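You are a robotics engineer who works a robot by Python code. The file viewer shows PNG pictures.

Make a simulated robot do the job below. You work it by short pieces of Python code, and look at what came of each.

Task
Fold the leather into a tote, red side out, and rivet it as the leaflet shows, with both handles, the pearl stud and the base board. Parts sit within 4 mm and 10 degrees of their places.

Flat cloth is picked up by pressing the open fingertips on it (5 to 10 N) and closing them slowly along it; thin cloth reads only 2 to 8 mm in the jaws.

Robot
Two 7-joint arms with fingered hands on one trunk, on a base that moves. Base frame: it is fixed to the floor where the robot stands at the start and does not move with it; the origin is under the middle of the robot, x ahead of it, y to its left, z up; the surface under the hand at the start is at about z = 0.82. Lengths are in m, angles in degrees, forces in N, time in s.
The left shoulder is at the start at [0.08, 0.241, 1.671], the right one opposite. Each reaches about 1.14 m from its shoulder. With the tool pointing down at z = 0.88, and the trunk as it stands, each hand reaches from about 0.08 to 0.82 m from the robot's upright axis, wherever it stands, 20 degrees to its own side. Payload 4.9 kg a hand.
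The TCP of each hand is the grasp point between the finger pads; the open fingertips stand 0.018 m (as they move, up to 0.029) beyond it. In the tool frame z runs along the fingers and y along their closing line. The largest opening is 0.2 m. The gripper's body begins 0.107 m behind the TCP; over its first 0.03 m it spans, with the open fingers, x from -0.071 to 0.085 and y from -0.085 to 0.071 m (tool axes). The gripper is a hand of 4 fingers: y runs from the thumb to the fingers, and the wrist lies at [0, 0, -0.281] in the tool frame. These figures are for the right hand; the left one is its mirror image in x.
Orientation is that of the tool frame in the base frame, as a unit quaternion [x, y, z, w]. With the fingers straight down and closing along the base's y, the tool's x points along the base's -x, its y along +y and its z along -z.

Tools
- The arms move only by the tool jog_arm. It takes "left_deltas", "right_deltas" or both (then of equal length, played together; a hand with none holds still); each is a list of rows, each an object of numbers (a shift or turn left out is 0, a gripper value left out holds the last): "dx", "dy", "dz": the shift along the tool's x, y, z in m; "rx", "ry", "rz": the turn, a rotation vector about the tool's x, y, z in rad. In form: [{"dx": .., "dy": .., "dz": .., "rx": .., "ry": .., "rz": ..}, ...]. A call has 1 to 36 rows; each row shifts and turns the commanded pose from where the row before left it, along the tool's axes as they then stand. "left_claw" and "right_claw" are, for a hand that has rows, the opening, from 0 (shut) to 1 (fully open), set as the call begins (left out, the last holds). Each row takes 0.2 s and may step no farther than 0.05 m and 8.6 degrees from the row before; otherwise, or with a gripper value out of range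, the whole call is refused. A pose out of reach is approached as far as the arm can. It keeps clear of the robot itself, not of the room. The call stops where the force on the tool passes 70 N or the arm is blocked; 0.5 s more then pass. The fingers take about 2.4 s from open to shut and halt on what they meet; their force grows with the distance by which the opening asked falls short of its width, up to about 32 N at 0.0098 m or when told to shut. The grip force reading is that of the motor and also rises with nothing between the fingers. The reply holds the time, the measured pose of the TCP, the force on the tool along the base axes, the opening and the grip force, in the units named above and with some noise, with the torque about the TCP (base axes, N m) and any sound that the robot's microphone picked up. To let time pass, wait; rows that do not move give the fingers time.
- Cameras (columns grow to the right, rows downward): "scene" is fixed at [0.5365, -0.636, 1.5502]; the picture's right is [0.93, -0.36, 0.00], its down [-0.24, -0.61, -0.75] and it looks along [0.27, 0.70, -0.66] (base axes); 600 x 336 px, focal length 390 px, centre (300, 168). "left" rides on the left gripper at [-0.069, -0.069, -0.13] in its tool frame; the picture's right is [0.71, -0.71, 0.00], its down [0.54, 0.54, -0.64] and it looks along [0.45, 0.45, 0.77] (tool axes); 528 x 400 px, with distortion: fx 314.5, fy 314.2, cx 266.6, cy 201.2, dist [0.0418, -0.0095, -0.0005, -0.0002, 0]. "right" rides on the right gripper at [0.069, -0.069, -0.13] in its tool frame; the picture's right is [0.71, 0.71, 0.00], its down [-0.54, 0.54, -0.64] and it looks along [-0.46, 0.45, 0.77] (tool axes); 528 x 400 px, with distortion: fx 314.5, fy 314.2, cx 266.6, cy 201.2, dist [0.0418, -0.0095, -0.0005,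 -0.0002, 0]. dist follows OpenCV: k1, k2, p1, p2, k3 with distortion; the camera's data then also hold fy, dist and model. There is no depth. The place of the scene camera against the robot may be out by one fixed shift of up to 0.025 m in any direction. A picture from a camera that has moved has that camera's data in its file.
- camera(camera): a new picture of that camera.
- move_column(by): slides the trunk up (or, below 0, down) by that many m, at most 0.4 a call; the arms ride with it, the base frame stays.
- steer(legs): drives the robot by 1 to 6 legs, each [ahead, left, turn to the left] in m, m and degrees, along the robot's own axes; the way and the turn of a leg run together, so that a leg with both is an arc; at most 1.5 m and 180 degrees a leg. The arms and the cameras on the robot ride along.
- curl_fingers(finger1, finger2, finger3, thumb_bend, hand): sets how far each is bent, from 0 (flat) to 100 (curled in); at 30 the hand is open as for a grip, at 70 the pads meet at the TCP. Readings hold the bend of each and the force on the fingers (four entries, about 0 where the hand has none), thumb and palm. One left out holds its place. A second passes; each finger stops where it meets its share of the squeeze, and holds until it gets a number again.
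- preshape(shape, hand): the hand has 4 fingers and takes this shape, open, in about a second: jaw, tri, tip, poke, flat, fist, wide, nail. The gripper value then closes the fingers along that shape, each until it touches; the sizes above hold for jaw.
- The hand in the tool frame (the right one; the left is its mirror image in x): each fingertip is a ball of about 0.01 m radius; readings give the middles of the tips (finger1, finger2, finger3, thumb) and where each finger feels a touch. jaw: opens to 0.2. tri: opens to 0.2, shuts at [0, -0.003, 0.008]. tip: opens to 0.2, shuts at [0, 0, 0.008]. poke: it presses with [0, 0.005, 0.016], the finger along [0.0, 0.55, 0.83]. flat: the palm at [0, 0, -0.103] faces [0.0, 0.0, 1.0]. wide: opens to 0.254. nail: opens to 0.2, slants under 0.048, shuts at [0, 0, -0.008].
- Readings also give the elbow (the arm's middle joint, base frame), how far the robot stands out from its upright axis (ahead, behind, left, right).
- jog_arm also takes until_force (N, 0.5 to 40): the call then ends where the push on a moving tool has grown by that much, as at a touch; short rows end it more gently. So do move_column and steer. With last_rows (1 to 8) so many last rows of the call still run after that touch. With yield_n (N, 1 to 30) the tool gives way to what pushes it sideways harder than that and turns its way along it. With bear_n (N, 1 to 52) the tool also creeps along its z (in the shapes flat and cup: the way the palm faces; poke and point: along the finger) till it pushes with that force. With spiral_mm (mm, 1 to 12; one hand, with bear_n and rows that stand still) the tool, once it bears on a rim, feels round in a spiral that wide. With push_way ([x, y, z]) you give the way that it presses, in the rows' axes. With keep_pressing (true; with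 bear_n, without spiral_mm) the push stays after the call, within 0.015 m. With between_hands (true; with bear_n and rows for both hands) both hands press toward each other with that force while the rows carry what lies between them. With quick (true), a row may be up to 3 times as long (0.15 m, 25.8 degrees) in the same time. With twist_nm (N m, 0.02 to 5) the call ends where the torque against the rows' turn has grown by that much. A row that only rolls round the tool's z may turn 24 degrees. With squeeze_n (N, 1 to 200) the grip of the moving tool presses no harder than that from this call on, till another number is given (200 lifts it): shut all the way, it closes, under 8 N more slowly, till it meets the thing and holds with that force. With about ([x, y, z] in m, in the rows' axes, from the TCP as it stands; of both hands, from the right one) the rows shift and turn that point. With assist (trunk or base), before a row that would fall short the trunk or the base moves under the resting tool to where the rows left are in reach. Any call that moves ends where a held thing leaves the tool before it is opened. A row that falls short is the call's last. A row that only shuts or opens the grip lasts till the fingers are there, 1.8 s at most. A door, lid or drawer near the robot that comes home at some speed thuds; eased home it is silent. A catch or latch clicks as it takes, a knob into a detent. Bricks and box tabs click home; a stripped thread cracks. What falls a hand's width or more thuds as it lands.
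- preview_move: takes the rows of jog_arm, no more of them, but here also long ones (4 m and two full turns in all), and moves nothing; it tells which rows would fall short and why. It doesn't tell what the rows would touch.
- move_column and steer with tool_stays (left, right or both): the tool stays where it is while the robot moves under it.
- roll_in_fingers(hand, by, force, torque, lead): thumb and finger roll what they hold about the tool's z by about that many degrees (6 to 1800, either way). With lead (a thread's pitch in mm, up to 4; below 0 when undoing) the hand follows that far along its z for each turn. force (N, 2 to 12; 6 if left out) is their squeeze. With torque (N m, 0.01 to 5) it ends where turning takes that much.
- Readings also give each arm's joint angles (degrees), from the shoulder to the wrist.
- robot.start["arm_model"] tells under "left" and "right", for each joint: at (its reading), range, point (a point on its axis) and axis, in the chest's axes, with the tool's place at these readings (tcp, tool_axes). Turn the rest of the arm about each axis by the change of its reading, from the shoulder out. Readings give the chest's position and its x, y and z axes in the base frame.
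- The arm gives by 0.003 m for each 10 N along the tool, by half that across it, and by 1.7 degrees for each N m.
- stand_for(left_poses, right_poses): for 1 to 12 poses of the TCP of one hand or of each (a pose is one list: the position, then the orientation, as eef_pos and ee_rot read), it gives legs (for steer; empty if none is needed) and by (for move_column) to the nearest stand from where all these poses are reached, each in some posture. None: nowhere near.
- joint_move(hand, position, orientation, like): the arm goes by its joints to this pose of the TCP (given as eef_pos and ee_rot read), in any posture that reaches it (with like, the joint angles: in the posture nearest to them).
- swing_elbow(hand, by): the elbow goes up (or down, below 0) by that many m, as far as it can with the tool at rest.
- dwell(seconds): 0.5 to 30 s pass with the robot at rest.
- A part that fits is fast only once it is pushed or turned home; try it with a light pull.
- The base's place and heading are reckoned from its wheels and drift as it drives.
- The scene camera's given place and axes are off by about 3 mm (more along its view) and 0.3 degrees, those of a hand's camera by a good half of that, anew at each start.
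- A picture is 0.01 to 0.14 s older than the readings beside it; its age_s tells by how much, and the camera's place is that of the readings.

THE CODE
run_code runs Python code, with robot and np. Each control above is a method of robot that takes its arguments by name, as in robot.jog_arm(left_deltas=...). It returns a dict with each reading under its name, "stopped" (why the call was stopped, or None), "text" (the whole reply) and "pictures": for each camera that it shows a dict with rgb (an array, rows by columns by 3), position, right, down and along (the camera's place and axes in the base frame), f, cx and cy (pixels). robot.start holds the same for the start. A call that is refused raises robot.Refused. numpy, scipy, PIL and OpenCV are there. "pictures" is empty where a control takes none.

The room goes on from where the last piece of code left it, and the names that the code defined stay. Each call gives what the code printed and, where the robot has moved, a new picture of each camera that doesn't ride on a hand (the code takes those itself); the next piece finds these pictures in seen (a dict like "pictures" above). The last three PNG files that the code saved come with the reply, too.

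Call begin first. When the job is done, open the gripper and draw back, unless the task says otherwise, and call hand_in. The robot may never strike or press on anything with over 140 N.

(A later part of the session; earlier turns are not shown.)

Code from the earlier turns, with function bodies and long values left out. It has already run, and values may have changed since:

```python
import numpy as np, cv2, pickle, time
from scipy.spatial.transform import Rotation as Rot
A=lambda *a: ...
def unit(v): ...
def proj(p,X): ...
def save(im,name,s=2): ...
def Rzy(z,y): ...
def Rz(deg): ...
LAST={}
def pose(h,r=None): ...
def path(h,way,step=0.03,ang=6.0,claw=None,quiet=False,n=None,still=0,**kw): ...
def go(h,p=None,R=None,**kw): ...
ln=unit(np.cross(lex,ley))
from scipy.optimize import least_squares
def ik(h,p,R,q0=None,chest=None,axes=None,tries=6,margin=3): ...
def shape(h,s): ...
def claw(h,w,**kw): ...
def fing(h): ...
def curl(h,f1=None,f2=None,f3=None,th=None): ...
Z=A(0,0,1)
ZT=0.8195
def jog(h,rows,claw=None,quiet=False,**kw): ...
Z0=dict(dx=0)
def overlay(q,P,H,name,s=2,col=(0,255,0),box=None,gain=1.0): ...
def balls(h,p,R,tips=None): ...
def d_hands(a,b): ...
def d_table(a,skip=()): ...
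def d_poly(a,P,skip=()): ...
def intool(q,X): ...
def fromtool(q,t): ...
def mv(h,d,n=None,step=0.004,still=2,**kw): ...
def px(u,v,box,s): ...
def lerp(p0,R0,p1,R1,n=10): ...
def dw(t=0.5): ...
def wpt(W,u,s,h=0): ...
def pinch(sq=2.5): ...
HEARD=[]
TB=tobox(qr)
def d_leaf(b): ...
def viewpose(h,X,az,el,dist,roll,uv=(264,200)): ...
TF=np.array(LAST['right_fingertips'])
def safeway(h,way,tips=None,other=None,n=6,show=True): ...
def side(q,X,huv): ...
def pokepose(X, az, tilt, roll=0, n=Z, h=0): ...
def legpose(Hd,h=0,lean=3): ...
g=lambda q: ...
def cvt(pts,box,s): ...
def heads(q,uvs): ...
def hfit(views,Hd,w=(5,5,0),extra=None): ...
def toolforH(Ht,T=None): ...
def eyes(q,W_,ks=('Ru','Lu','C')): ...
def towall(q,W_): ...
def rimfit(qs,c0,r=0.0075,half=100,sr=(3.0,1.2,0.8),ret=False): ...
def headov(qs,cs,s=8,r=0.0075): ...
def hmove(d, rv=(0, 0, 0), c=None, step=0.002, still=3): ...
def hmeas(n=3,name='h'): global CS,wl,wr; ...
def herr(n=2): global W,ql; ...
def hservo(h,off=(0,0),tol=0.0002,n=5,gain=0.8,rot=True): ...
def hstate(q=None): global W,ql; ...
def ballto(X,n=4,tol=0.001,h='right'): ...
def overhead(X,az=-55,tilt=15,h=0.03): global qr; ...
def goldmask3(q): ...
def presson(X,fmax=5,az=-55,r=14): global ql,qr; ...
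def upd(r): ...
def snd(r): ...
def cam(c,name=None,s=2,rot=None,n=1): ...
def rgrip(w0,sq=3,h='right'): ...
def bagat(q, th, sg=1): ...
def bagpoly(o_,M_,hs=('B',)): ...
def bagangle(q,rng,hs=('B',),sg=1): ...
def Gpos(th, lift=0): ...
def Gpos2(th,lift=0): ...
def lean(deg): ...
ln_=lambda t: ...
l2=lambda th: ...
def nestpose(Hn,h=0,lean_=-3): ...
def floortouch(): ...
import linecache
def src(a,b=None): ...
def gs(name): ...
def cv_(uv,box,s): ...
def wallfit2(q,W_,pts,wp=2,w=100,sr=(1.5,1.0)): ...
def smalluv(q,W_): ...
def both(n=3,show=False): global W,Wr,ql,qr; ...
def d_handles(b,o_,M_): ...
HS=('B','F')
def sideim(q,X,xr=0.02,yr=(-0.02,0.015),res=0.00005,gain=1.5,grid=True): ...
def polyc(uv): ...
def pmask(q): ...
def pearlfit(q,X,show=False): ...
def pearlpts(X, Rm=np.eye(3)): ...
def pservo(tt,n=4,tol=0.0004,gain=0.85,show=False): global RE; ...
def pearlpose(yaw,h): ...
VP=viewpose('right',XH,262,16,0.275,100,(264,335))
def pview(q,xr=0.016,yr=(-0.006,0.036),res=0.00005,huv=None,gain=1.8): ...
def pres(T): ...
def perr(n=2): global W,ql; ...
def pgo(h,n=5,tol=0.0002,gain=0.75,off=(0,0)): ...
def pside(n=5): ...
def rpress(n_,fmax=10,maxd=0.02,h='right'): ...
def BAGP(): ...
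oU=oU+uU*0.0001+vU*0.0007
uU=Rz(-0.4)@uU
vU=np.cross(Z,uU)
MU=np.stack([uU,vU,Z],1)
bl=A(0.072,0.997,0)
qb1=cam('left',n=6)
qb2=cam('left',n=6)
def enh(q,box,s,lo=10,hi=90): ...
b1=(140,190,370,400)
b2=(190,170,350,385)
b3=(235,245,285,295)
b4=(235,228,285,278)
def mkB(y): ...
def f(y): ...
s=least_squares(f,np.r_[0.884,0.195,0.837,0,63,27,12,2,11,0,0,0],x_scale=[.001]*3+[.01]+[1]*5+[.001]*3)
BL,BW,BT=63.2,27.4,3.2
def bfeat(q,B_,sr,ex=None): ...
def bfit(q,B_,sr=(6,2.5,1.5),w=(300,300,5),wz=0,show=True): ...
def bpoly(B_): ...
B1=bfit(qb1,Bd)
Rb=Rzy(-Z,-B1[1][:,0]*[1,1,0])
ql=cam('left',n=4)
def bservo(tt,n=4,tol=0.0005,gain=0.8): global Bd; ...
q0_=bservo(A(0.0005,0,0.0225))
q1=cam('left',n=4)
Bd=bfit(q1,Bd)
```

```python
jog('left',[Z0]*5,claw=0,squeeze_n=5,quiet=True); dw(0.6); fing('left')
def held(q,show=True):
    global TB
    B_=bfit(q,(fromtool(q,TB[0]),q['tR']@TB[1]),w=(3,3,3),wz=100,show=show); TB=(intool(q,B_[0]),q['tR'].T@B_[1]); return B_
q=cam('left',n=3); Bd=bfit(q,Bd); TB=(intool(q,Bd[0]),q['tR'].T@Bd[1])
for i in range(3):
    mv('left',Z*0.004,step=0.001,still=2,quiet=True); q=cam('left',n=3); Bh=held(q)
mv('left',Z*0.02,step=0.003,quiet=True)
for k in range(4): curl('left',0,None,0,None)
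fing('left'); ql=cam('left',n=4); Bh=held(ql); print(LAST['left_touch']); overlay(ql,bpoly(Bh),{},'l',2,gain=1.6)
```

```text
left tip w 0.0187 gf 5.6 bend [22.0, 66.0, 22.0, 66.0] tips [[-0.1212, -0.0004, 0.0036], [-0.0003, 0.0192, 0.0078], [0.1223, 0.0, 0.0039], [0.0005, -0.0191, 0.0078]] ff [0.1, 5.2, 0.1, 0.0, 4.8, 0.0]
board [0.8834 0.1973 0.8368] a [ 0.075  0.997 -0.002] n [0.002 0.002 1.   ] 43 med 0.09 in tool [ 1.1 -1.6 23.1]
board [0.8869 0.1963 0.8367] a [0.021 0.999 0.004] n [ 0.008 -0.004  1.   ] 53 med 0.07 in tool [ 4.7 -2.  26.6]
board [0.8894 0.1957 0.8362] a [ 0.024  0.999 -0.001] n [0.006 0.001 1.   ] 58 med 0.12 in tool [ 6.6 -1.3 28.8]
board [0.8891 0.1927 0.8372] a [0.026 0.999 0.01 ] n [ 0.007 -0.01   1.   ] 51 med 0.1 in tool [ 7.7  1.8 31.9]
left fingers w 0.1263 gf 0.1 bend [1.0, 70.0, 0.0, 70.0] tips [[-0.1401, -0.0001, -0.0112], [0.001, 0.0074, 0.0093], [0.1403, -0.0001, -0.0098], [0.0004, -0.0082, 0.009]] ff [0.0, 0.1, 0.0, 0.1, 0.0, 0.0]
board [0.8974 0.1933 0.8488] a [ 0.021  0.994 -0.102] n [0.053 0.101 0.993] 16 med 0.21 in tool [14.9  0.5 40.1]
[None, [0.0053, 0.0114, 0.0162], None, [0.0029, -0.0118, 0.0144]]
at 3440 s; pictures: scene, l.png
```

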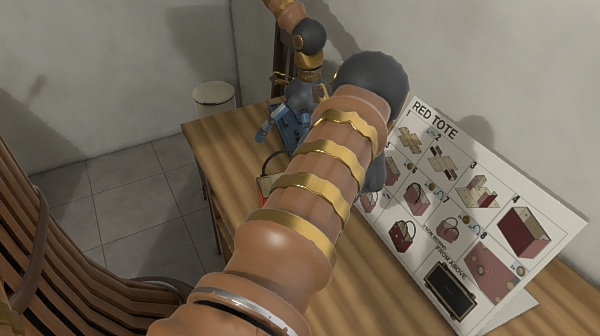

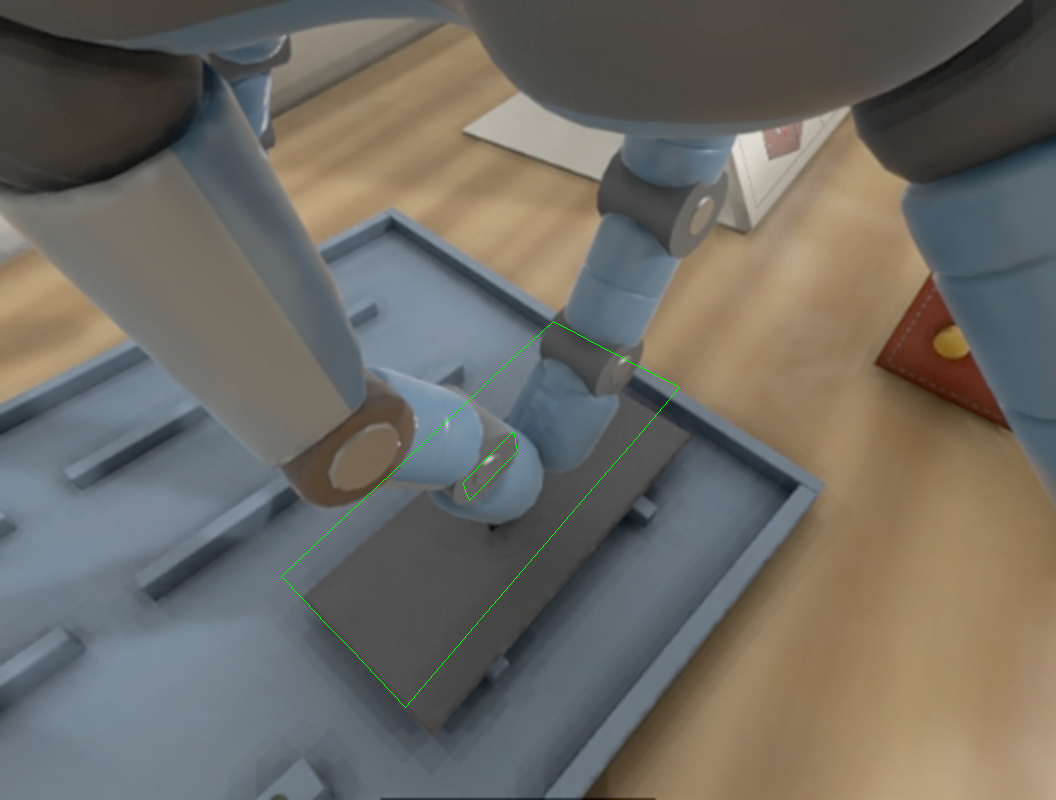

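```python
jog('left',[Z0],squeeze_n=200,quiet=True); shape('left','tip'); claw('left',0.19)
ql=cam('left',n=4); Bd=bfit(ql,(A(0.8891,0.194,0.837),Rz(3)@Bd[1]),sr=(8,3,1.5),w=(300,300,3)); overlay(ql,bpoly(Bd),{},'l2',2,gain=1.6)
Bd=(Bd[0],np.stack([unit(Bd[1][:,0]*[1,1,0]),np.cross(Z,unit(Bd[1][:,0]*[1,1,0])),Z],1))
Rb=Rzy(-Z,-Bd[1][:,0]); go('left',Bd[0]+Z*0.04,Rb,step=0.005,ang=2,still=3)
bservo(A(0.0003,0,0.027),n=2); q=bservo(A(0.0003,0,0.021),n=3)
for i in range(10):
    q=cam('left',n=2); Bd=bfit(q,Bd,show=False); t=intool(q,Bd[0]); ff=LAST['left_finger forces']; print(np.round(t*1000,1),ff)
    if ff[1]+ff[4]>0.35 or t[2]<0.0145: break
    mv('left',q['tR']@A((t[0]-0.0003)*0.5,t[1]*0.5,0.0007),n=1,still=3,quiet=True)
print(LAST['left_touch']); save(enh(q,(200,150,340,290),6,5,140),'l',1)
```

```text
board [0.8895 0.1929 0.8368] a [ 0.029  0.999 -0.002] n [0.002 0.002 1.   ] 53 med 0.1 in tool [ 7.   1.7 52. ]
left t 3447.2 p [0.8906 0.194  0.8779] z [ 0.002 -0.002 -1.   ] y [-0.034 -0.999  0.002] F [0.2, 0.1, 0.3] w 0.0383 gf 0.0 stop: None
servo err [-0.02  0.07 -0.26] 2 [0.1, 0.0, 0.0, 0.1, 0.0, 0.0]
servo err [ 0.42 -0.2  -0.17] 2 [0.0, 0.0, 0.1, 0.0, 0.1, 0.1]
[ 0.7 -0.2 20.8] [0.0, 0.0, 0.1, 0.0, 0.1, 0.1]
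[ 0.8 -0.2 20.9] [0.0, 0.0, 0.0, 0.1, 0.0, 0.0]
[ 0.7 -0.6 20.4] [0.1, 0.0, 0.0, 0.1, 1.8, 0.0]
[None, None, None, [-0.0019, -0.0306, 0.0202]]
at 3456 s; pictures: scene, l2.png, l.png
```

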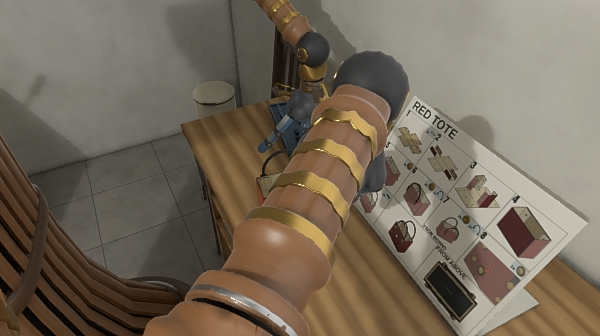

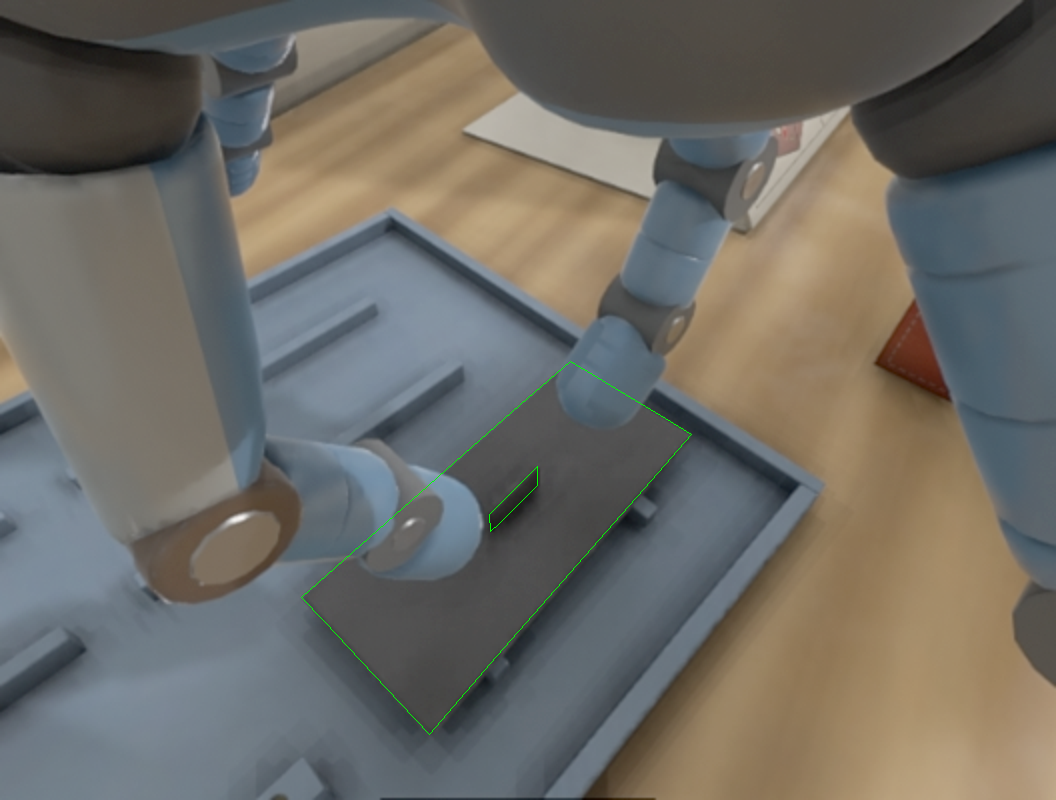

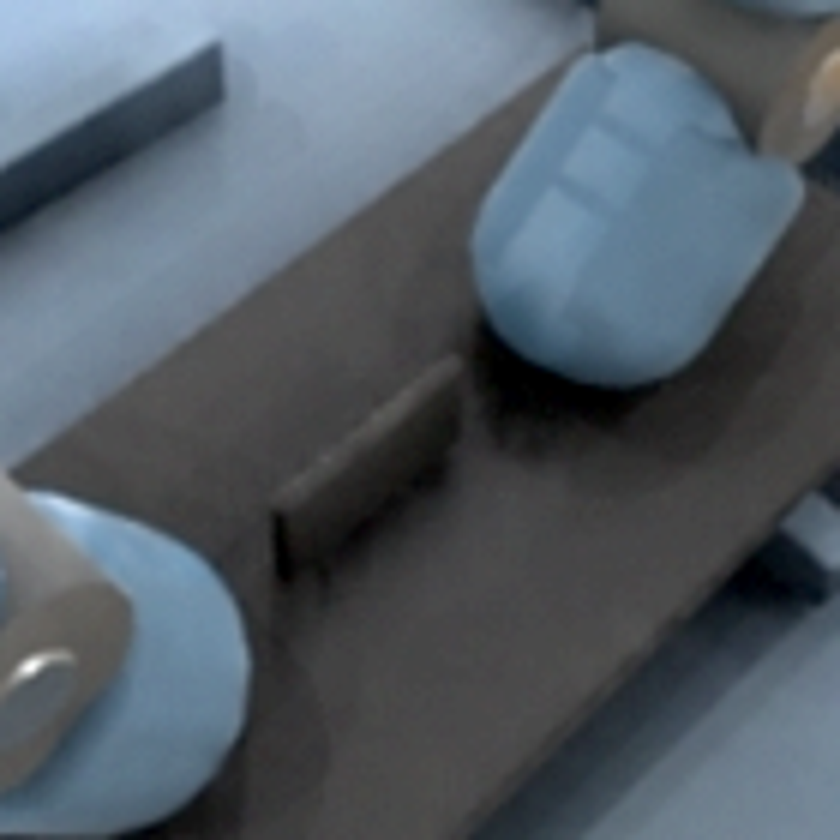

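```python
def meanF(h='left',t=2.0):
    upd(robot.dwell(seconds=t)); return A(LAST[h+'_mean force'])
mv('left',Z*0.0004,n=1,still=3,quiet=True); F0=meanF(); print(F0,LAST['left_finger forces'])
claw('left',0.15); print(meanF(),LAST['left_finger forces']); pinch(2.5); print(meanF(),LAST['left_touch'],LAST['left_finger forces'])
q1=cam('left',n=4); Bd=bfit(q1,Bd); save(enh(q1,(200,150,340,290),6,5,140),'l',1)
```

```text
[-0.05  0.24  1.31] [0.1, 0.0, 0.1, 0.1, 1.2, 0.1]
[-0.52 -0.62  7.36] [0.1, 0.1, 0.0, 0.0, 7.7, 0.0]
left tip w 0.0214 gf 2.2 bend [1.0, 68.0, 12.0, 65.0] tips [[-0.1378, 0.0003, -0.0061], [0.0002, 0.015, 0.0077], [0.1346, 0.0, -0.0046], [-0.0002, -0.017, 0.0029]] ff [0.1, 1.8, 0.0, 0.0, 12.2, 0.0]
[-0.53 -2.15 10.99] [None, [0.0001, 0.0071, 0.0114], None, [-0.0005, -0.0165, 0.0118]] [0.1, 1.7, 0.1, 0.0, 12.2, 0.0]
board [0.8894 0.1968 0.8367] a [ 0.026  1.    -0.001] n [0.001 0.001 1.   ] 42 med 0.08 in tool [ 0.4 -5.9 24.2]
at 3468 s; pictures: scene, l.png
```

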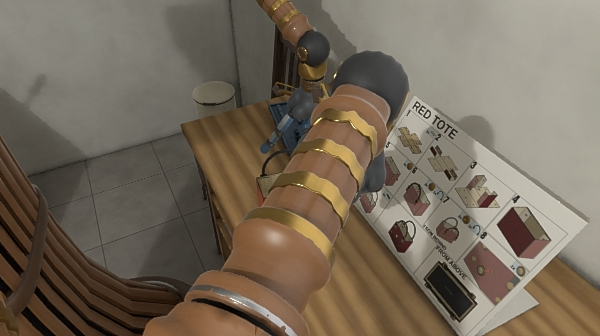

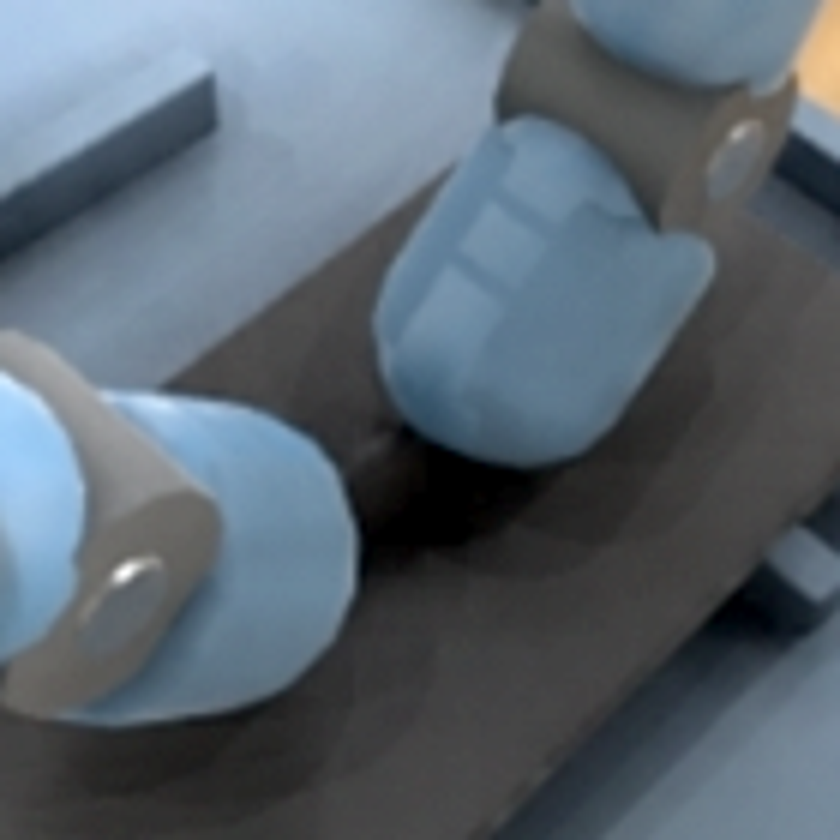

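```python
mv('left',Z*0.008,step=0.002,quiet=True); fing('left'); jog('left',[Z0]*6,claw=0.19,squeeze_n=200,quiet=True); mv('left',Z*0.02,step=0.005,quiet=True); fing('left')
ql=cam('left',n=4); Bd=bfit(ql,Bd,w=(30,30,3)); overlay(ql,bpoly(Bd),{},'l',2,gain=1.6); print(HEARD[-1:])
```

```text
left tip w 0.0182 gf 2.5 bend [11.0, 70.0, 13.0, 64.0] tips [[-0.136, -0.0006, -0.0051], [0.0004, 0.0108, 0.0059], [0.1339, 0.0006, -0.0044], [0.0001, -0.0214, 0.0077]] ff [0.1, 0.1, 0.1, 0.0, 2.6, 0.0]
left tip w 0.0384 gf 0.0 bend [0.0, 63.0, 0.0, 62.0] tips [[-0.1447, 0.0004, -0.0121], [0.0002, 0.028, 0.0083], [0.1451, -0.0004, -0.0133], [-0.0007, -0.0291, 0.0077]] ff [0.1, 0.0, 0.1, 0.0, 0.0, 0.0]
board [0.8913 0.2022 0.8369] a [0.028 1.    0.003] n [-0.004 -0.003  1.   ] 57 med 0.07 in tool [  1.1 -11.   46.5]
[(3230.0, 'heard: snap')]
at 3474 s; pictures: scene, l.png
```

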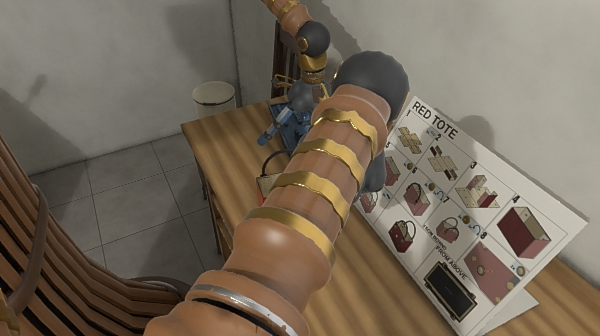

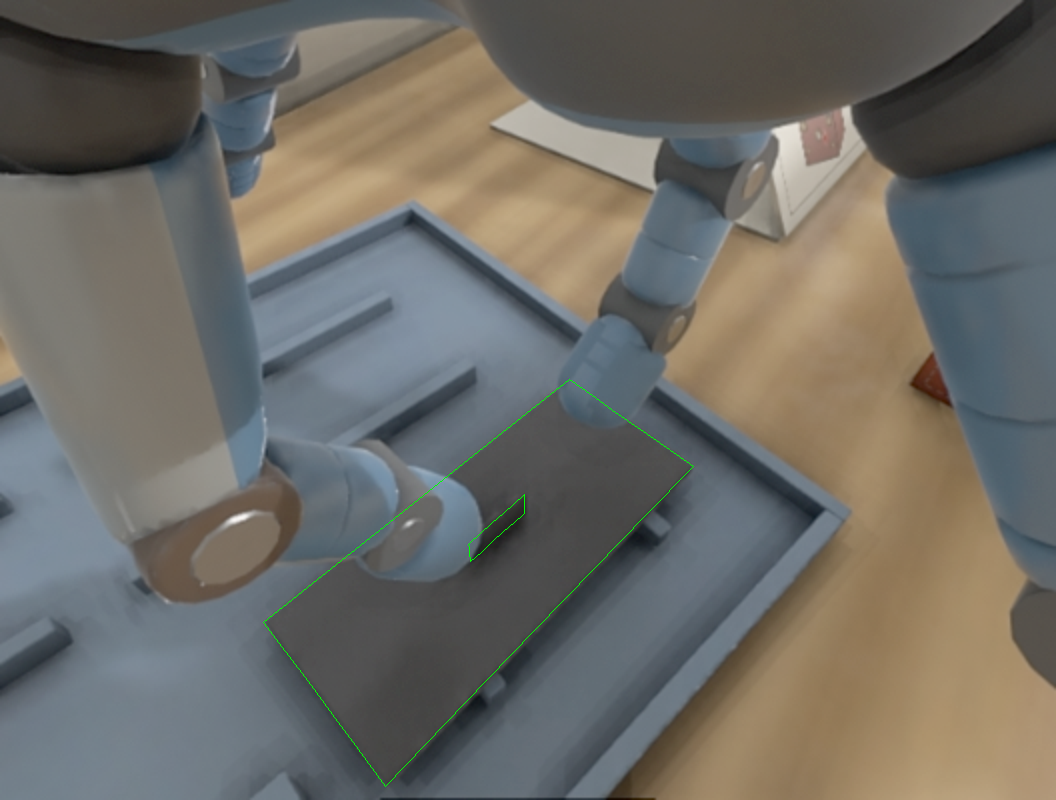

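```python
Bd=(Bd[0],np.stack([unit(Bd[1][:,0]*[1,1,0]),np.cross(Z,unit(Bd[1][:,0]*[1,1,0])),Z],1))
bservo(A(0.0003,-0.0005,0.036),n=3); claw('left',0.135); fing('left'); q=bservo(A(0.0003,-0.0007,0.027),n=3); q=bservo(A(0.0003,-0.0007,0.0235),n=3)
for i in range(12):
    q=cam('left',n=2); Bd=bfit(q,Bd,show=False); t=intool(q,Bd[0]); ff=LAST['left_finger forces']; print(np.round(t*1000,1),ff)
    if ff[1]+ff[4]>0.35 or t[2]<0.018: break
    mv('left',q['tR']@A((t[0]-0.0003)*0.4,(t[1]+0.0007)*0.4,0.0004),n=1,still=3,quiet=True)
print(LAST['left_touch']); fing('left'); save(enh(q,(200,150,340,290),6,5,140),'l',1)
```

```text
servo err [-0.27  0.06 -0.29] 3 [0.1, 0.0, 0.0, 0.1, 0.1, 0.0]
left tip w 0.0281 gf 0.1 bend [0.0, 65.0, 0.0, 64.0] tips [[-0.1452, -0.0006, -0.0131], [0.0006, 0.0222, 0.0072], [0.1451, -0.0004, -0.0133], [0.0, -0.0231, 0.0076]] ff [0.1, 0.1, 0.0, 0.0, 0.1, 0.0]
servo err [ 0.16 -0.44 -0.09] 2 [0.0, 0.0, 0.1, 0.0, 0.0, 0.0]
servo err [-0.19 -0.16 -0.05] 2 [0.0, 0.0, 0.0, 0.1, 0.0, 0.0]
[ 0.1 -0.9 23.5] [0.0, 0.0, 0.0, 0.1, 0.0, 0.0]
[-0.3 -1.1 22.2] [0.0, 0.0, 0.0, 0.0, 0.0, 0.0]
[-0.8 -0.7 22.5] [0.0, 0.0, 0.0, 0.0, 0.0, 0.1]
[-0.4 -0.5 22.1] [0.0, 0.1, 0.0, 0.1, 0.0, 0.0]
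[ 0.1 -0.2 21.6] [0.0, 0.0, 0.0, 0.0, 0.1, 0.0]
[ 0.8 -1.  21.2] [0.1, 0.0, 0.0, 0.0, 0.0, 0.0]
[-0.1 -0.3 20.7] [0.0, 0.2, 0.0, 0.0, 0.2, 0.1]
[None, None, None, [-0.0002, -0.0209, 0.0151]]
left tip w 0.0271 gf 0.0 bend [0.0, 65.0, 0.0, 65.0] tips [[-0.1456, -0.0003, -0.0126], [0.0007, 0.0237, 0.0082], [0.1458, 0.0002, -0.0126], [-0.0004, -0.0234, 0.0081]] ff [0.0, 0.2, 0.0, 0.0, 0.2, 0.1]
at 3493 s; pictures: scene, l.png
```

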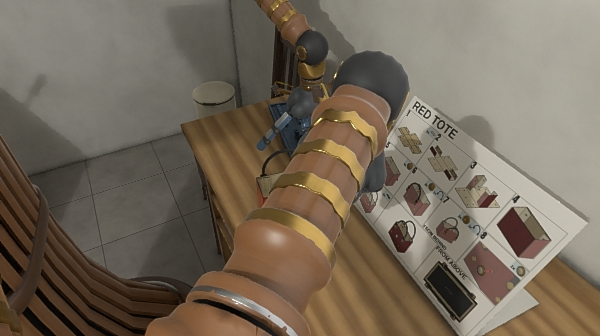

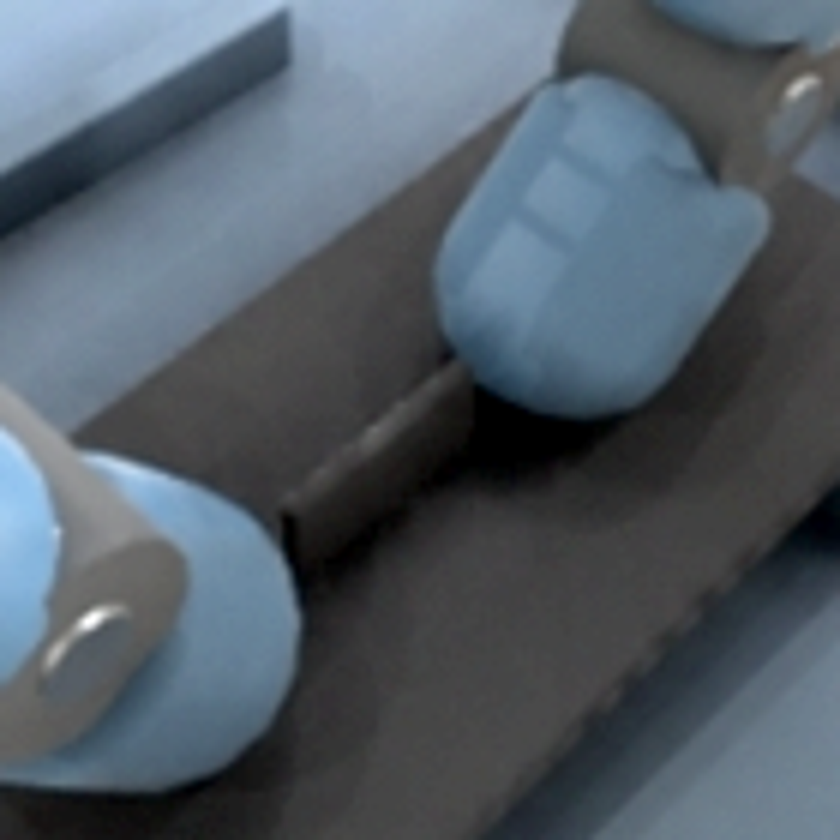

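```python
F0=meanF(t=1.5); pinch(2.5); print(meanF(t=1.5)-F0,LAST['left_touch'],LAST['left_finger forces']); q1=cam('left',n=4); Bd=bfit(q1,Bd); save(enh(q1,(200,150,340,290),6,5,140),'l',1)
```

```text
left tip w 0.0188 gf 2.1 bend [13.0, 66.0, 13.0, 66.0] tips [[-0.1343, 0.0001, -0.0039], [-0.0001, 0.0196, 0.0088], [0.1347, -0.0006, -0.0043], [0.0005, -0.0197, 0.0081]] ff [0.0, 4.5, 0.0, 0.0, 3.2, 0.0]
[-0.01  0.01  0.67] [None, [-0.0001, 0.0127, 0.0117], None, [0.0004, -0.0117, 0.0075]] [0.1, 4.5, 0.0, 0.0, 3.3, 0.1]
board [0.8915 0.2036 0.8374] a [0.028 1.    0.002] n [-0.003 -0.002  1.   ] 56 med 0.06 in tool [-0.  -1.9 21.1]
at 3499 s; pictures: scene, l.png
```

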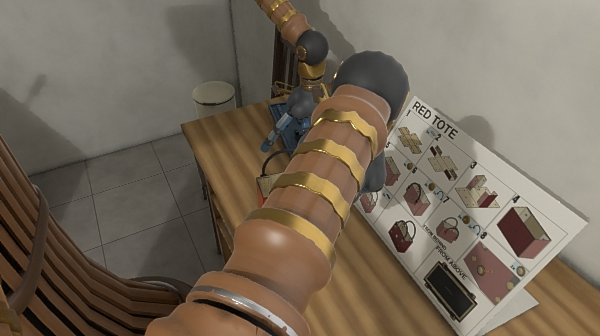

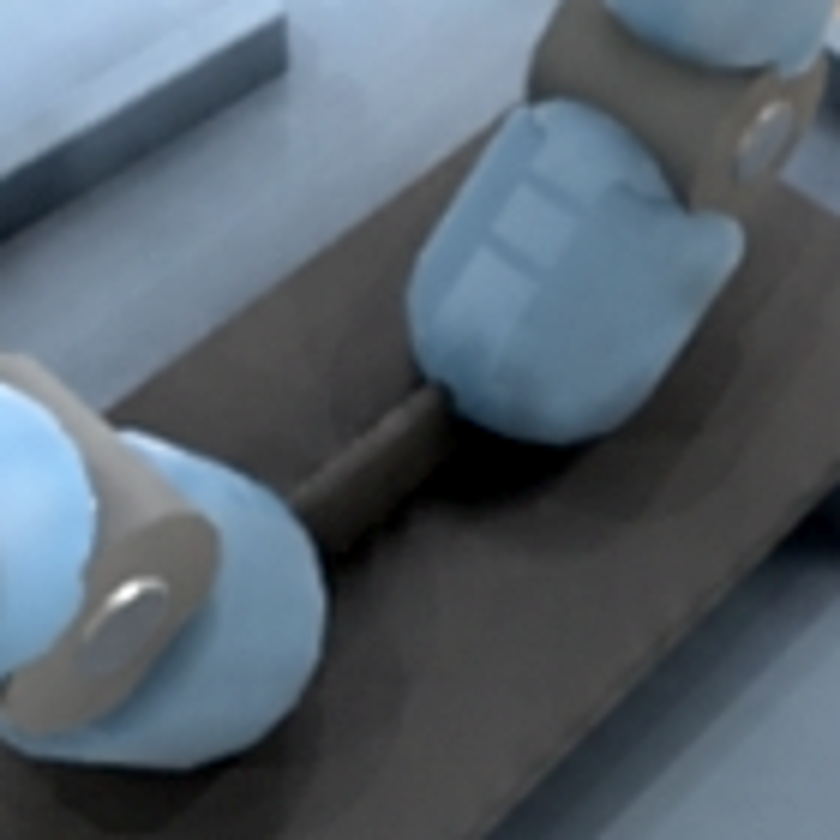

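```python
TB=(intool(q1,Bd[0]),q1['tR'].T@Bd[1]); T0=TB[0].copy()
for i in range(6):
    mv('left',Z*0.001,n=1,still=3,quiet=True); q=cam('left',n=3); Bh=held(q); print('   ',LAST['left_touch'],LAST['left_finger forces'],LAST['left_gripper_width'],q['tp'])
    if np.linalg.norm(TB[0]-T0)>0.0022: break
save(enh(q,(200,150,340,290),6,5,140),'l',1)
```

```text
board [0.8905 0.203  0.8369] a [0.03  0.999 0.014] n [-0.005 -0.014  1.   ] 53 med 0.06 in tool [-0.1 -2.  21.1]
    [None, [0.0006, 0.012, 0.0096], None, [-0.0005, -0.0123, 0.0072]] [0.1, 3.1, 0.0, 0.0, 3.1, 0.0] 0.0187 [0.8905 0.2011 0.8581]
board [0.8905 0.2029 0.8383] a [0.031 0.999 0.012] n [-0.01  -0.012  1.   ] 55 med 0.07 in tool [ 0.  -1.9 21.5]
    [None, [0.0001, 0.0124, 0.009], None, [0.0001, -0.0115, 0.0075]] [0.1, 3.1, 0.0, 0.1, 3.1, 0.1] 0.0187 [0.8904 0.201  0.8598]
board [0.8904 0.2029 0.8384] a [0.03  0.999 0.015] n [-0.007 -0.014  1.   ] 56 med 0.07 in tool [-0.1 -2.  21.3]
    [None, [-0.0002, 0.0119, 0.0084], None, [0.0004, -0.0121, 0.0077]] [0.0, 3.1, 0.0, 0.1, 3.1, 0.0] 0.0187 [0.8904 0.201  0.8597]
board [0.8901 0.2043 0.8395] a [ 0.034  0.999 -0.032] n [-0.011  0.033  0.999] 55 med 0.09 in tool [ 0.1 -2.  22.2]
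    [None, [0.0, 0.0111, 0.0099], None, [0.0002, -0.0123, 0.0085]] [0.1, 3.0, 0.0, 0.0, 3.0, 0.0] 0.0183 [0.8899 0.2024 0.8617]
board [0.8914 0.2038 0.84  ] a [ 0.034  0.999 -0.031] n [-0.016  0.032  0.999] 53 med 0.08 in tool [ 0.2 -2.  22.4]
    [None, [-0.0004, 0.0114, 0.0095], None, [0.0004, -0.0128, 0.0096]] [0.0, 3.1, 0.0, 0.0, 3.0, 0.0] 0.0183 [0.8911 0.2018 0.8624]
board [0.8918 0.2031 0.8401] a [ 0.036  0.999 -0.024] n [-0.028  0.025  0.999] 51 med 0.09 in tool [ 0.4 -1.7 23. ]
    [None, [-0.0005, 0.0119, 0.0087], None, [-0.0004, -0.0118, 0.0087]] [0.0, 3.0, 0.0, 0.1, 2.8, 0.0] 0.0188 [0.8912 0.2015 0.8632]
at 3507 s; pictures: scene, l.png
```

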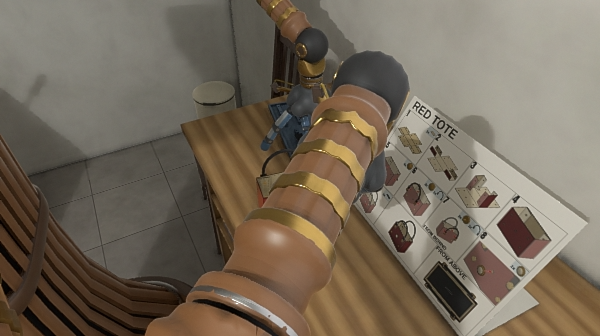

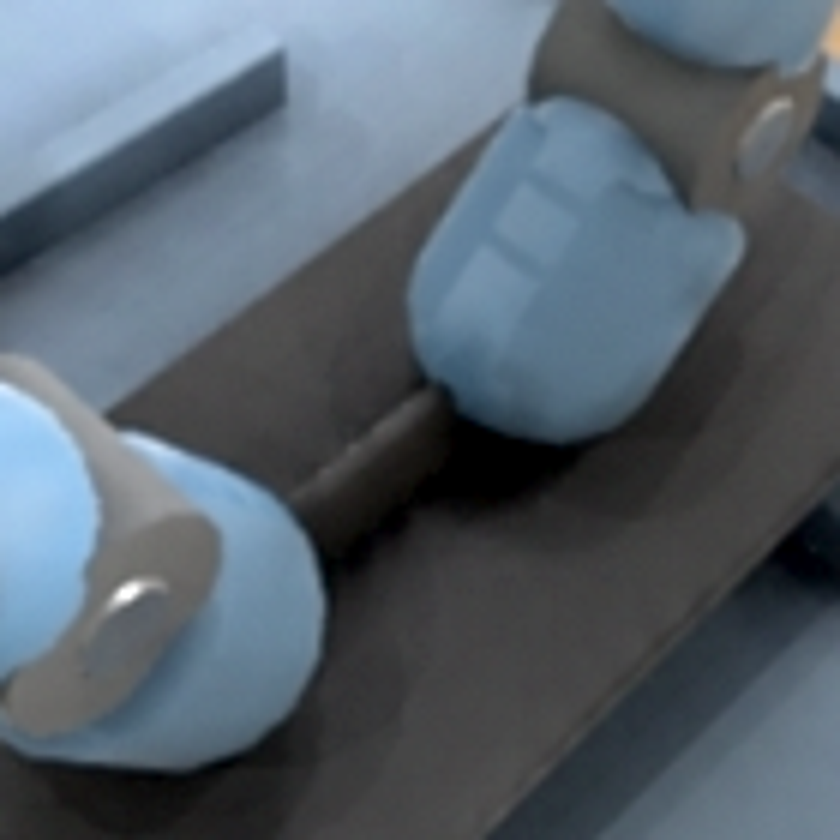

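```python
def edgeoff(q,T):
    B_=(fromtool(q,T[0]),q['tR']@T[1]); F=bfeat(q,B_,3); out=[]
    for ax,sg in ((0,1),(0,-1),(1,1),(1,-1)):
        e=[(uv-proj(q,wpt(B_,*k)))@nn for k,nn,uv in F if abs(k[ax]-sg*(BL,BW)[ax])<1e-6]; out.append(round(float(np.median(e)),2) if e else None)
    return out
TB0=(intool(q1,Bd[0]),q1['tR'].T@Bd[1]); print(edgeoff(q1,TB0))
for i in range(5):
    q=cam('left',n=4); print(LAST['t'],edgeoff(q,TB0),LAST['left_touch'],LAST['left_gripper_width']); dw(4)
Bh=held(q)
```

```text
[0.02, 0.05, 0.01, -0.03]
3506.7 [-0.59, 0.2, 0.2, -0.22] [None, [-0.0005, 0.0119, 0.0087], None, [-0.0004, -0.0118, 0.0087]] 0.0188
3510.7 [-0.61, -0.33, 0.19, -0.25] [None, [0.0, 0.012, 0.01], None, [0.0002, -0.012, 0.0085]] 0.0188
3514.7 [-0.62, 0.25, 0.18, -0.19] [None, [-0.0006, 0.0119, 0.0087], None, [-0.0001, -0.0125, 0.0089]] 0.0188
3518.7 [-0.6, 0.24, 0.19, -0.22] [None, [-0.0005, 0.0116, 0.0092], None, [0.0004, -0.0121, 0.009]] 0.0188
3522.7 [-0.6, 0.19, 0.19, -0.25] [None, [-0.0002, 0.0114, 0.0088], None, [0.0002, -0.0118, 0.0083]] 0.0188
board [0.8915 0.2031 0.841 ] a [ 0.036  0.999 -0.026] n [-0.008  0.026  1.   ] 52 med 0.1 in tool [ 0.1 -1.8 22.1]
at 3527 s; pictures: scene
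```

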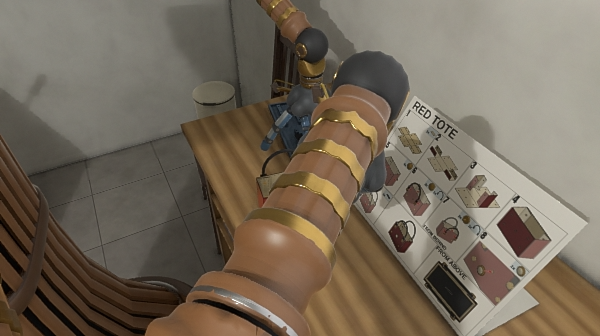

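```python
mv('left',Z*0.012,step=0.0015,still=2,quiet=True); q=cam('left',n=3); print(edgeoff(q,TB0))
mv('left',Z*0.012,step=0.002,still=2,quiet=True); q=cam('left',n=4); print(edgeoff(q,TB0),LAST['left_finger forces']); TB=(TB0[0].copy(),TB0[1].copy()); Bh=held(q)
# tool pose for the board level and along the bag: board a-axis = -uU
def toolforB(c):
    Rt=np.stack([-uU,-vU,Z],1); R_=Rt@TB[1].T; return c-R_@TB[0],R_
pB,RB=toolforB(oU+Z*0.12); print(pB,RB[:,1],RB[:,2])
p0,R0=pose('left'); way=[(A(0.885,0.235,p0[2]),R0),(A(0.885,0.235,p0[2]),RB)]; r=safeway('left',way,n=8); assert r[0]<1 and min(r[1:])>20
path('left',way,step=0.005,ang=3,still=3); ql=cam('left',n=4); print(edgeoff(ql,TB0),LAST['left_finger forces'],LAST['left_joint angles']); Bh=held(ql); overlay(ql,bpoly(Bh),{},'l',2,gain=1.6)
```

```text
[-0.85, 0.6, 0.22, -0.34]
[-0.71, 0.01, -0.42, -0.35] [0.1, 2.9, 0.1, 0.0, 2.9, 0.0]
board [0.89   0.2034 0.8649] a [ 0.028  1.    -0.012] n [-0.004  0.012  1.   ] 54 med 0.2 in tool [ 0.4 -1.5 22.4]
[0.7552 0.0003 0.9619] [ 0.9978 -0.0654 -0.0099] [-0.0101 -0.0026 -0.9999]
ik,table,bag,leaf,hands [    0.    47.    65. 26479.   324.] [  35.   85. -117.   94.   83.  -64.   58.]
left t 3540.2 p [0.8854 0.2356 0.8888] z [-0.011  0.003 -1.   ] y [ 0.998 -0.069 -0.011] F [0.0, 0.2, 0.0] w 0.0188 gf 2.0 stop: None
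[-1.09, -0.17, -0.43, -0.32] [0.1, 2.9, 0.0, 0.0, 2.9, 0.0] [35.6, 85.9, -116.7, 95.2, 83.3, -64.1, 58.4]
board [0.8837 0.2372 0.8649] a [-0.998  0.065  0.013] n [ 0.013 -0.     1.   ] 61 med 0.09 in tool [ 0.4 -1.4 22.1]
at 3540 s; pictures: scene, l.png
```

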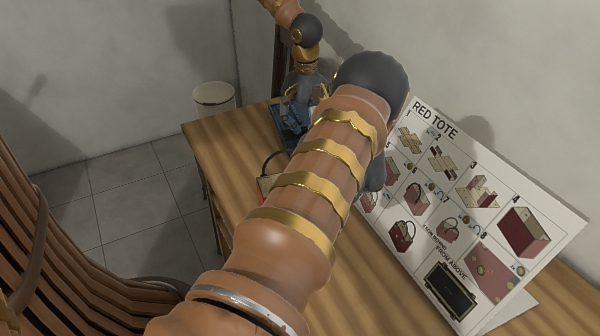

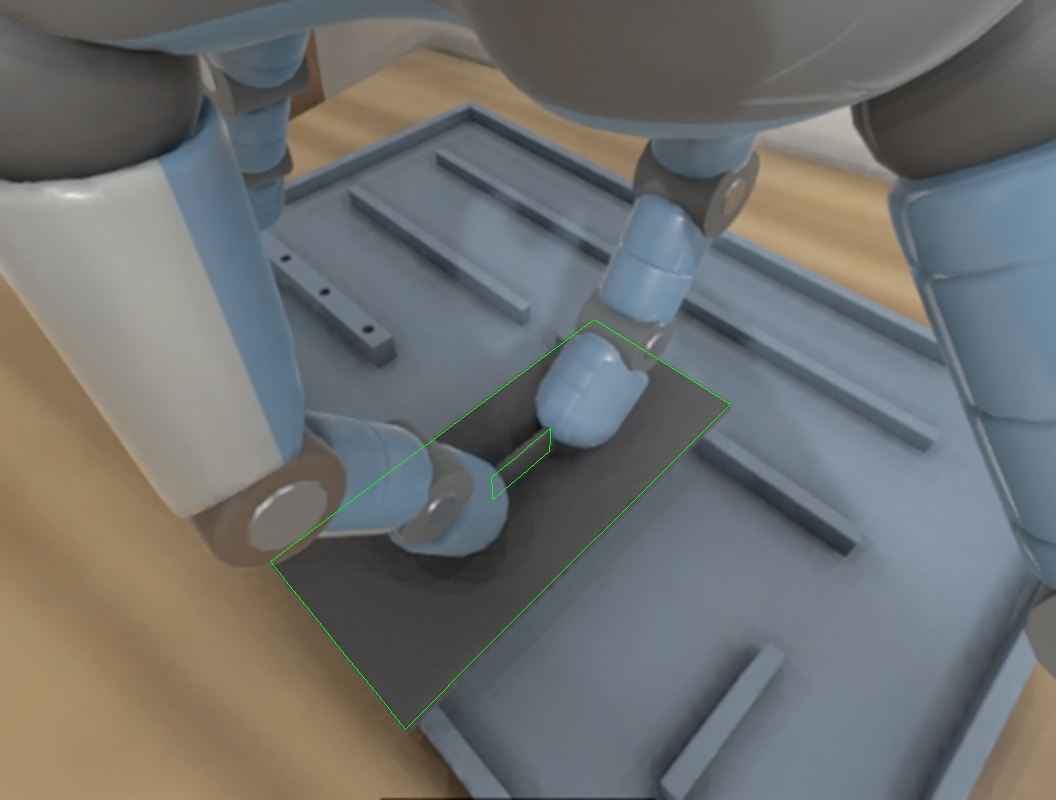

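```python
bls=[balls('left',*toolforB(oU+Z*h)) for h in (0.045,0.08,0.12,0.16,0.19)]; XV=oU+Z*0.095; res=[]
for az in (250,265,280):
  for el in (25,38):
    for dist in (0.33,0.37,0.41):
      for roll in (100,130,160):
        V=viewpose('right',XV,az,el,dist,roll,(264,330)); b=balls('right',*V)
        m=(min(d_hands(b,x)[0] for x in bls),d_table(b)[0],d_leaf(b))
        if min(m)>30:
            e,q=ik('right',*V,LAST['right_joint angles'],tries=1,margin=6)
            if e<1: res.append((dist,az,el,roll,m,q))
for x in sorted(res,key=lambda x:x[0])[:16]: print(x)
print([(h,d_poly(balls('left',*toolforB(oU+Z*h)),BAGP()),d_handles(balls('left',*toolforB(oU+Z*h)),oU,MU)) for h in (0.06,0.05,0.045,0.04,0.036)])
```

```text
(0.33, 250, 25, 100, (47, 148, 26744), array([ 88.,  51., -97., 105., 112., -75., -35.]))
(0.33, 250, 25, 160, (31, 191, 26809), array([ 92.,  56., -99., 126.,  93., -68., -69.]))
(0.33, 265, 25, 100, (41, 148, 26693), array([ 70.,  61., -96.,  89., 125., -81., -49.]))
(0.33, 265, 25, 130, (40, 168, 26721), array([ 73.,  60., -93., 100., 114., -79., -66.]))
(0.33, 280, 25, 100, (58, 148, 26634), array([ 53.,  66., -95.,  71., 132., -92., -61.]))
(0.33, 280, 25, 130, (45, 168, 26679), array([ 58.,  67., -92.,  85., 122., -87., -80.]))
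(0.33, 280, 38, 100, (41, 194, 26669), array([ 54.,  67., -88.,  83., 118., -91., -44.]))
(0.37, 250, 25, 100, (78, 165, 26765), array([ 91.,  51., -94., 105., 113., -80., -35.]))
(0.37, 250, 25, 130, (60, 185, 26787), array([ 91.,  54., -94., 115., 106., -77., -53.]))
(0.37, 250, 25, 160, (61, 208, 26830), array([ 96.,  55., -96., 126.,  96., -73., -72.]))
(0.37, 250, 38, 100, (64, 218, 26781), array([ 84.,  56., -89., 113., 105., -81., -17.]))
(0.37, 250, 38, 130, (45, 240, 26795), array([ 81.,  61., -89., 120.,  99., -79., -35.]))
(0.37, 265, 25, 100, (80, 165, 26706), array([ 72.,  61., -93.,  88., 125., -85., -49.]))
(0.37, 265, 25, 130, (69, 185, 26734), array([ 75.,  62., -91.,  99., 116., -82., -68.]))
(0.37, 265, 25, 160, (55, 208, 26784), array([ 81.,  62., -92., 112., 108., -77., -88.]))
(0.37, 265, 38, 100, (63, 218, 26728), array([ 69.,  62., -86.,  98., 114., -87., -31.]))
[(0.06, (11, 'f2.1', 'L'), (21, 'f3.0')), (0.05, (6, 'f2.1', 'L'), (15, 'f3.0')), (0.045, (3, 'f2.1', 'L'), (11, 'palm')), (0.04, (1, 'f2.1', 'L'), (6, 'palm')), (0.036, (-1, 'f2.0', 'L'), (2, 'palm'))]
at 3540 s; pictures: none, as the robot has not moved
```

```python
gs('d_leaf')
import re
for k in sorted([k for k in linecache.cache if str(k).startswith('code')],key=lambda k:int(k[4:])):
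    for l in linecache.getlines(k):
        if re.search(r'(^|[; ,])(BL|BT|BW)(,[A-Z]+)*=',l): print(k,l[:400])
```

```text
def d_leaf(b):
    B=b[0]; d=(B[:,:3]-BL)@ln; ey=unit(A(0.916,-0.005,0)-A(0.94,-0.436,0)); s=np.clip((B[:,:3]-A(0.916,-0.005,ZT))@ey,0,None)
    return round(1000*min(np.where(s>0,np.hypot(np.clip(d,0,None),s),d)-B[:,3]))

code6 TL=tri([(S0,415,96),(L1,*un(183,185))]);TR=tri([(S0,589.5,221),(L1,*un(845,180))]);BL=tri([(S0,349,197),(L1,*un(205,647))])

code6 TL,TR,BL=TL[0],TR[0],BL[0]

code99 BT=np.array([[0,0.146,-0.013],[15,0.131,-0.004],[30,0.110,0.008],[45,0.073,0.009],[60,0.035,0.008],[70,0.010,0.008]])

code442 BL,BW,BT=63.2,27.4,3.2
at 3540 s; pictures: none, as the robot has not moved
```

```python
gs('linkage'); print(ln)
def d_leaf(b):
    B=b[0]; P0=A(0.916,-0.005,ZT); d=(B[:,:3]-P0)@ln; ey=unit(A(0.916,-0.005,0)-A(0.94,-0.436,0)); s=np.clip((B[:,:3]-P0)@ey,0,None)
    return round(1000*min(np.where(s>0,np.hypot(np.clip(d,0,None),s),d)-B[:,3]))
print(d_leaf(balls('right',*VP,TF)),[d_leaf(x) for x in bls],d_leaf(balls('right',*pose('right'))))
VS=viewpose('right',XV,262,33,0.36,115,(264,330)); b=balls('right',*VS); print(VS[0],min(d_hands(b,x)[0] for x in bls),d_leaf(b))
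p0,R0=pose('right'); way=[(A(0.75,-0.24,1.08),lerp(p0,R0,*VS,2)[1][1]),VS]; r=safeway('right',way,n=6)
```

```text
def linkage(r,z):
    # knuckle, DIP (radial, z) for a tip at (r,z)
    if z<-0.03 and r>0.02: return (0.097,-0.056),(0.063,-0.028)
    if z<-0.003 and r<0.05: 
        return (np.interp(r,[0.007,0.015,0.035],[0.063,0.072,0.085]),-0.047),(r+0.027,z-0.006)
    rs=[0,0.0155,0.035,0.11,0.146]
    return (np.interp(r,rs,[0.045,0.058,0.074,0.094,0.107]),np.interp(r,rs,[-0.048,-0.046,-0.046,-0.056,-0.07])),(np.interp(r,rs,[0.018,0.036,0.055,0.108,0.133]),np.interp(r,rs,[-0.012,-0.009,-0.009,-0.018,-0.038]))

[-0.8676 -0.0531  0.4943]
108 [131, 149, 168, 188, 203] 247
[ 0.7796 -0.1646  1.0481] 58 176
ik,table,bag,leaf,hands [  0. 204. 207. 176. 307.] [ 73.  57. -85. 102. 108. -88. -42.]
at 3540 s; pictures: none, as the robot has not moved
```

```python
assert r[0]<1 and min(r[1:])>30
path('right',way,step=0.015,ang=6,still=2); print(LAST['right_elbow'],edgeoff(cam('left',n=2),TB0))
pB,RB=toolforB(oU+Z*0.185); p0,R0=pose('left')
way=[(A(0.87,0.225,0.97),RB),(A(0.83,0.17,pB[2]),RB),(A(0.76,0.06,pB[2]),RB),(pB,RB)]; r=safeway('left',way,n=5); print(min(d_handles(balls('left',*w_),oU,MU)[0] for w_ in way)); assert r[0]<1 and min(r[1:])>20
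path('left',way,step=0.006,ang=3,still=3); dw(0.4); ql=cam('left',n=5); print(edgeoff(ql,TB0),LAST['left_finger forces']); Bh=(fromtool(ql,TB[0]),ql['tR']@TB[1])
overlay(ql,{**bagpoly(oU,MU,HS)[0],**bpoly(Bh)},{},'l',2,gain=1.4); qr=cam('right','r',2,n=3)
```

```text
right t 3545.9 p [ 0.7783 -0.162   1.0468] z [-0.163  0.771 -0.616] y [0.405 0.622 0.67 ] F [-0.4, -0.4, 0.1] w 0.0 gf 0.0 stop: None
[0.4336, -0.5111, 1.1663] [-1.09, -0.15, -0.44, -0.3]
ik,table,bag,leaf,hands [  0.  65.  67. 120.  58.] [  16.   93. -106.  109.   88.  -74.   89.]
33
left t 3559.9 p [ 0.7545 -0.0007  1.0272] z [-0.004  0.002 -1.   ] y [ 0.998 -0.061 -0.004] F [0.0, -0.2, -0.3] w 0.0188 gf 2.3 stop: None
[-1.39, -0.13, -0.54, -0.5] [0.0, 2.8, 0.1, 0.0, 3.0, 0.1]
at 3560 s; pictures: scene, l.png, r.png
```

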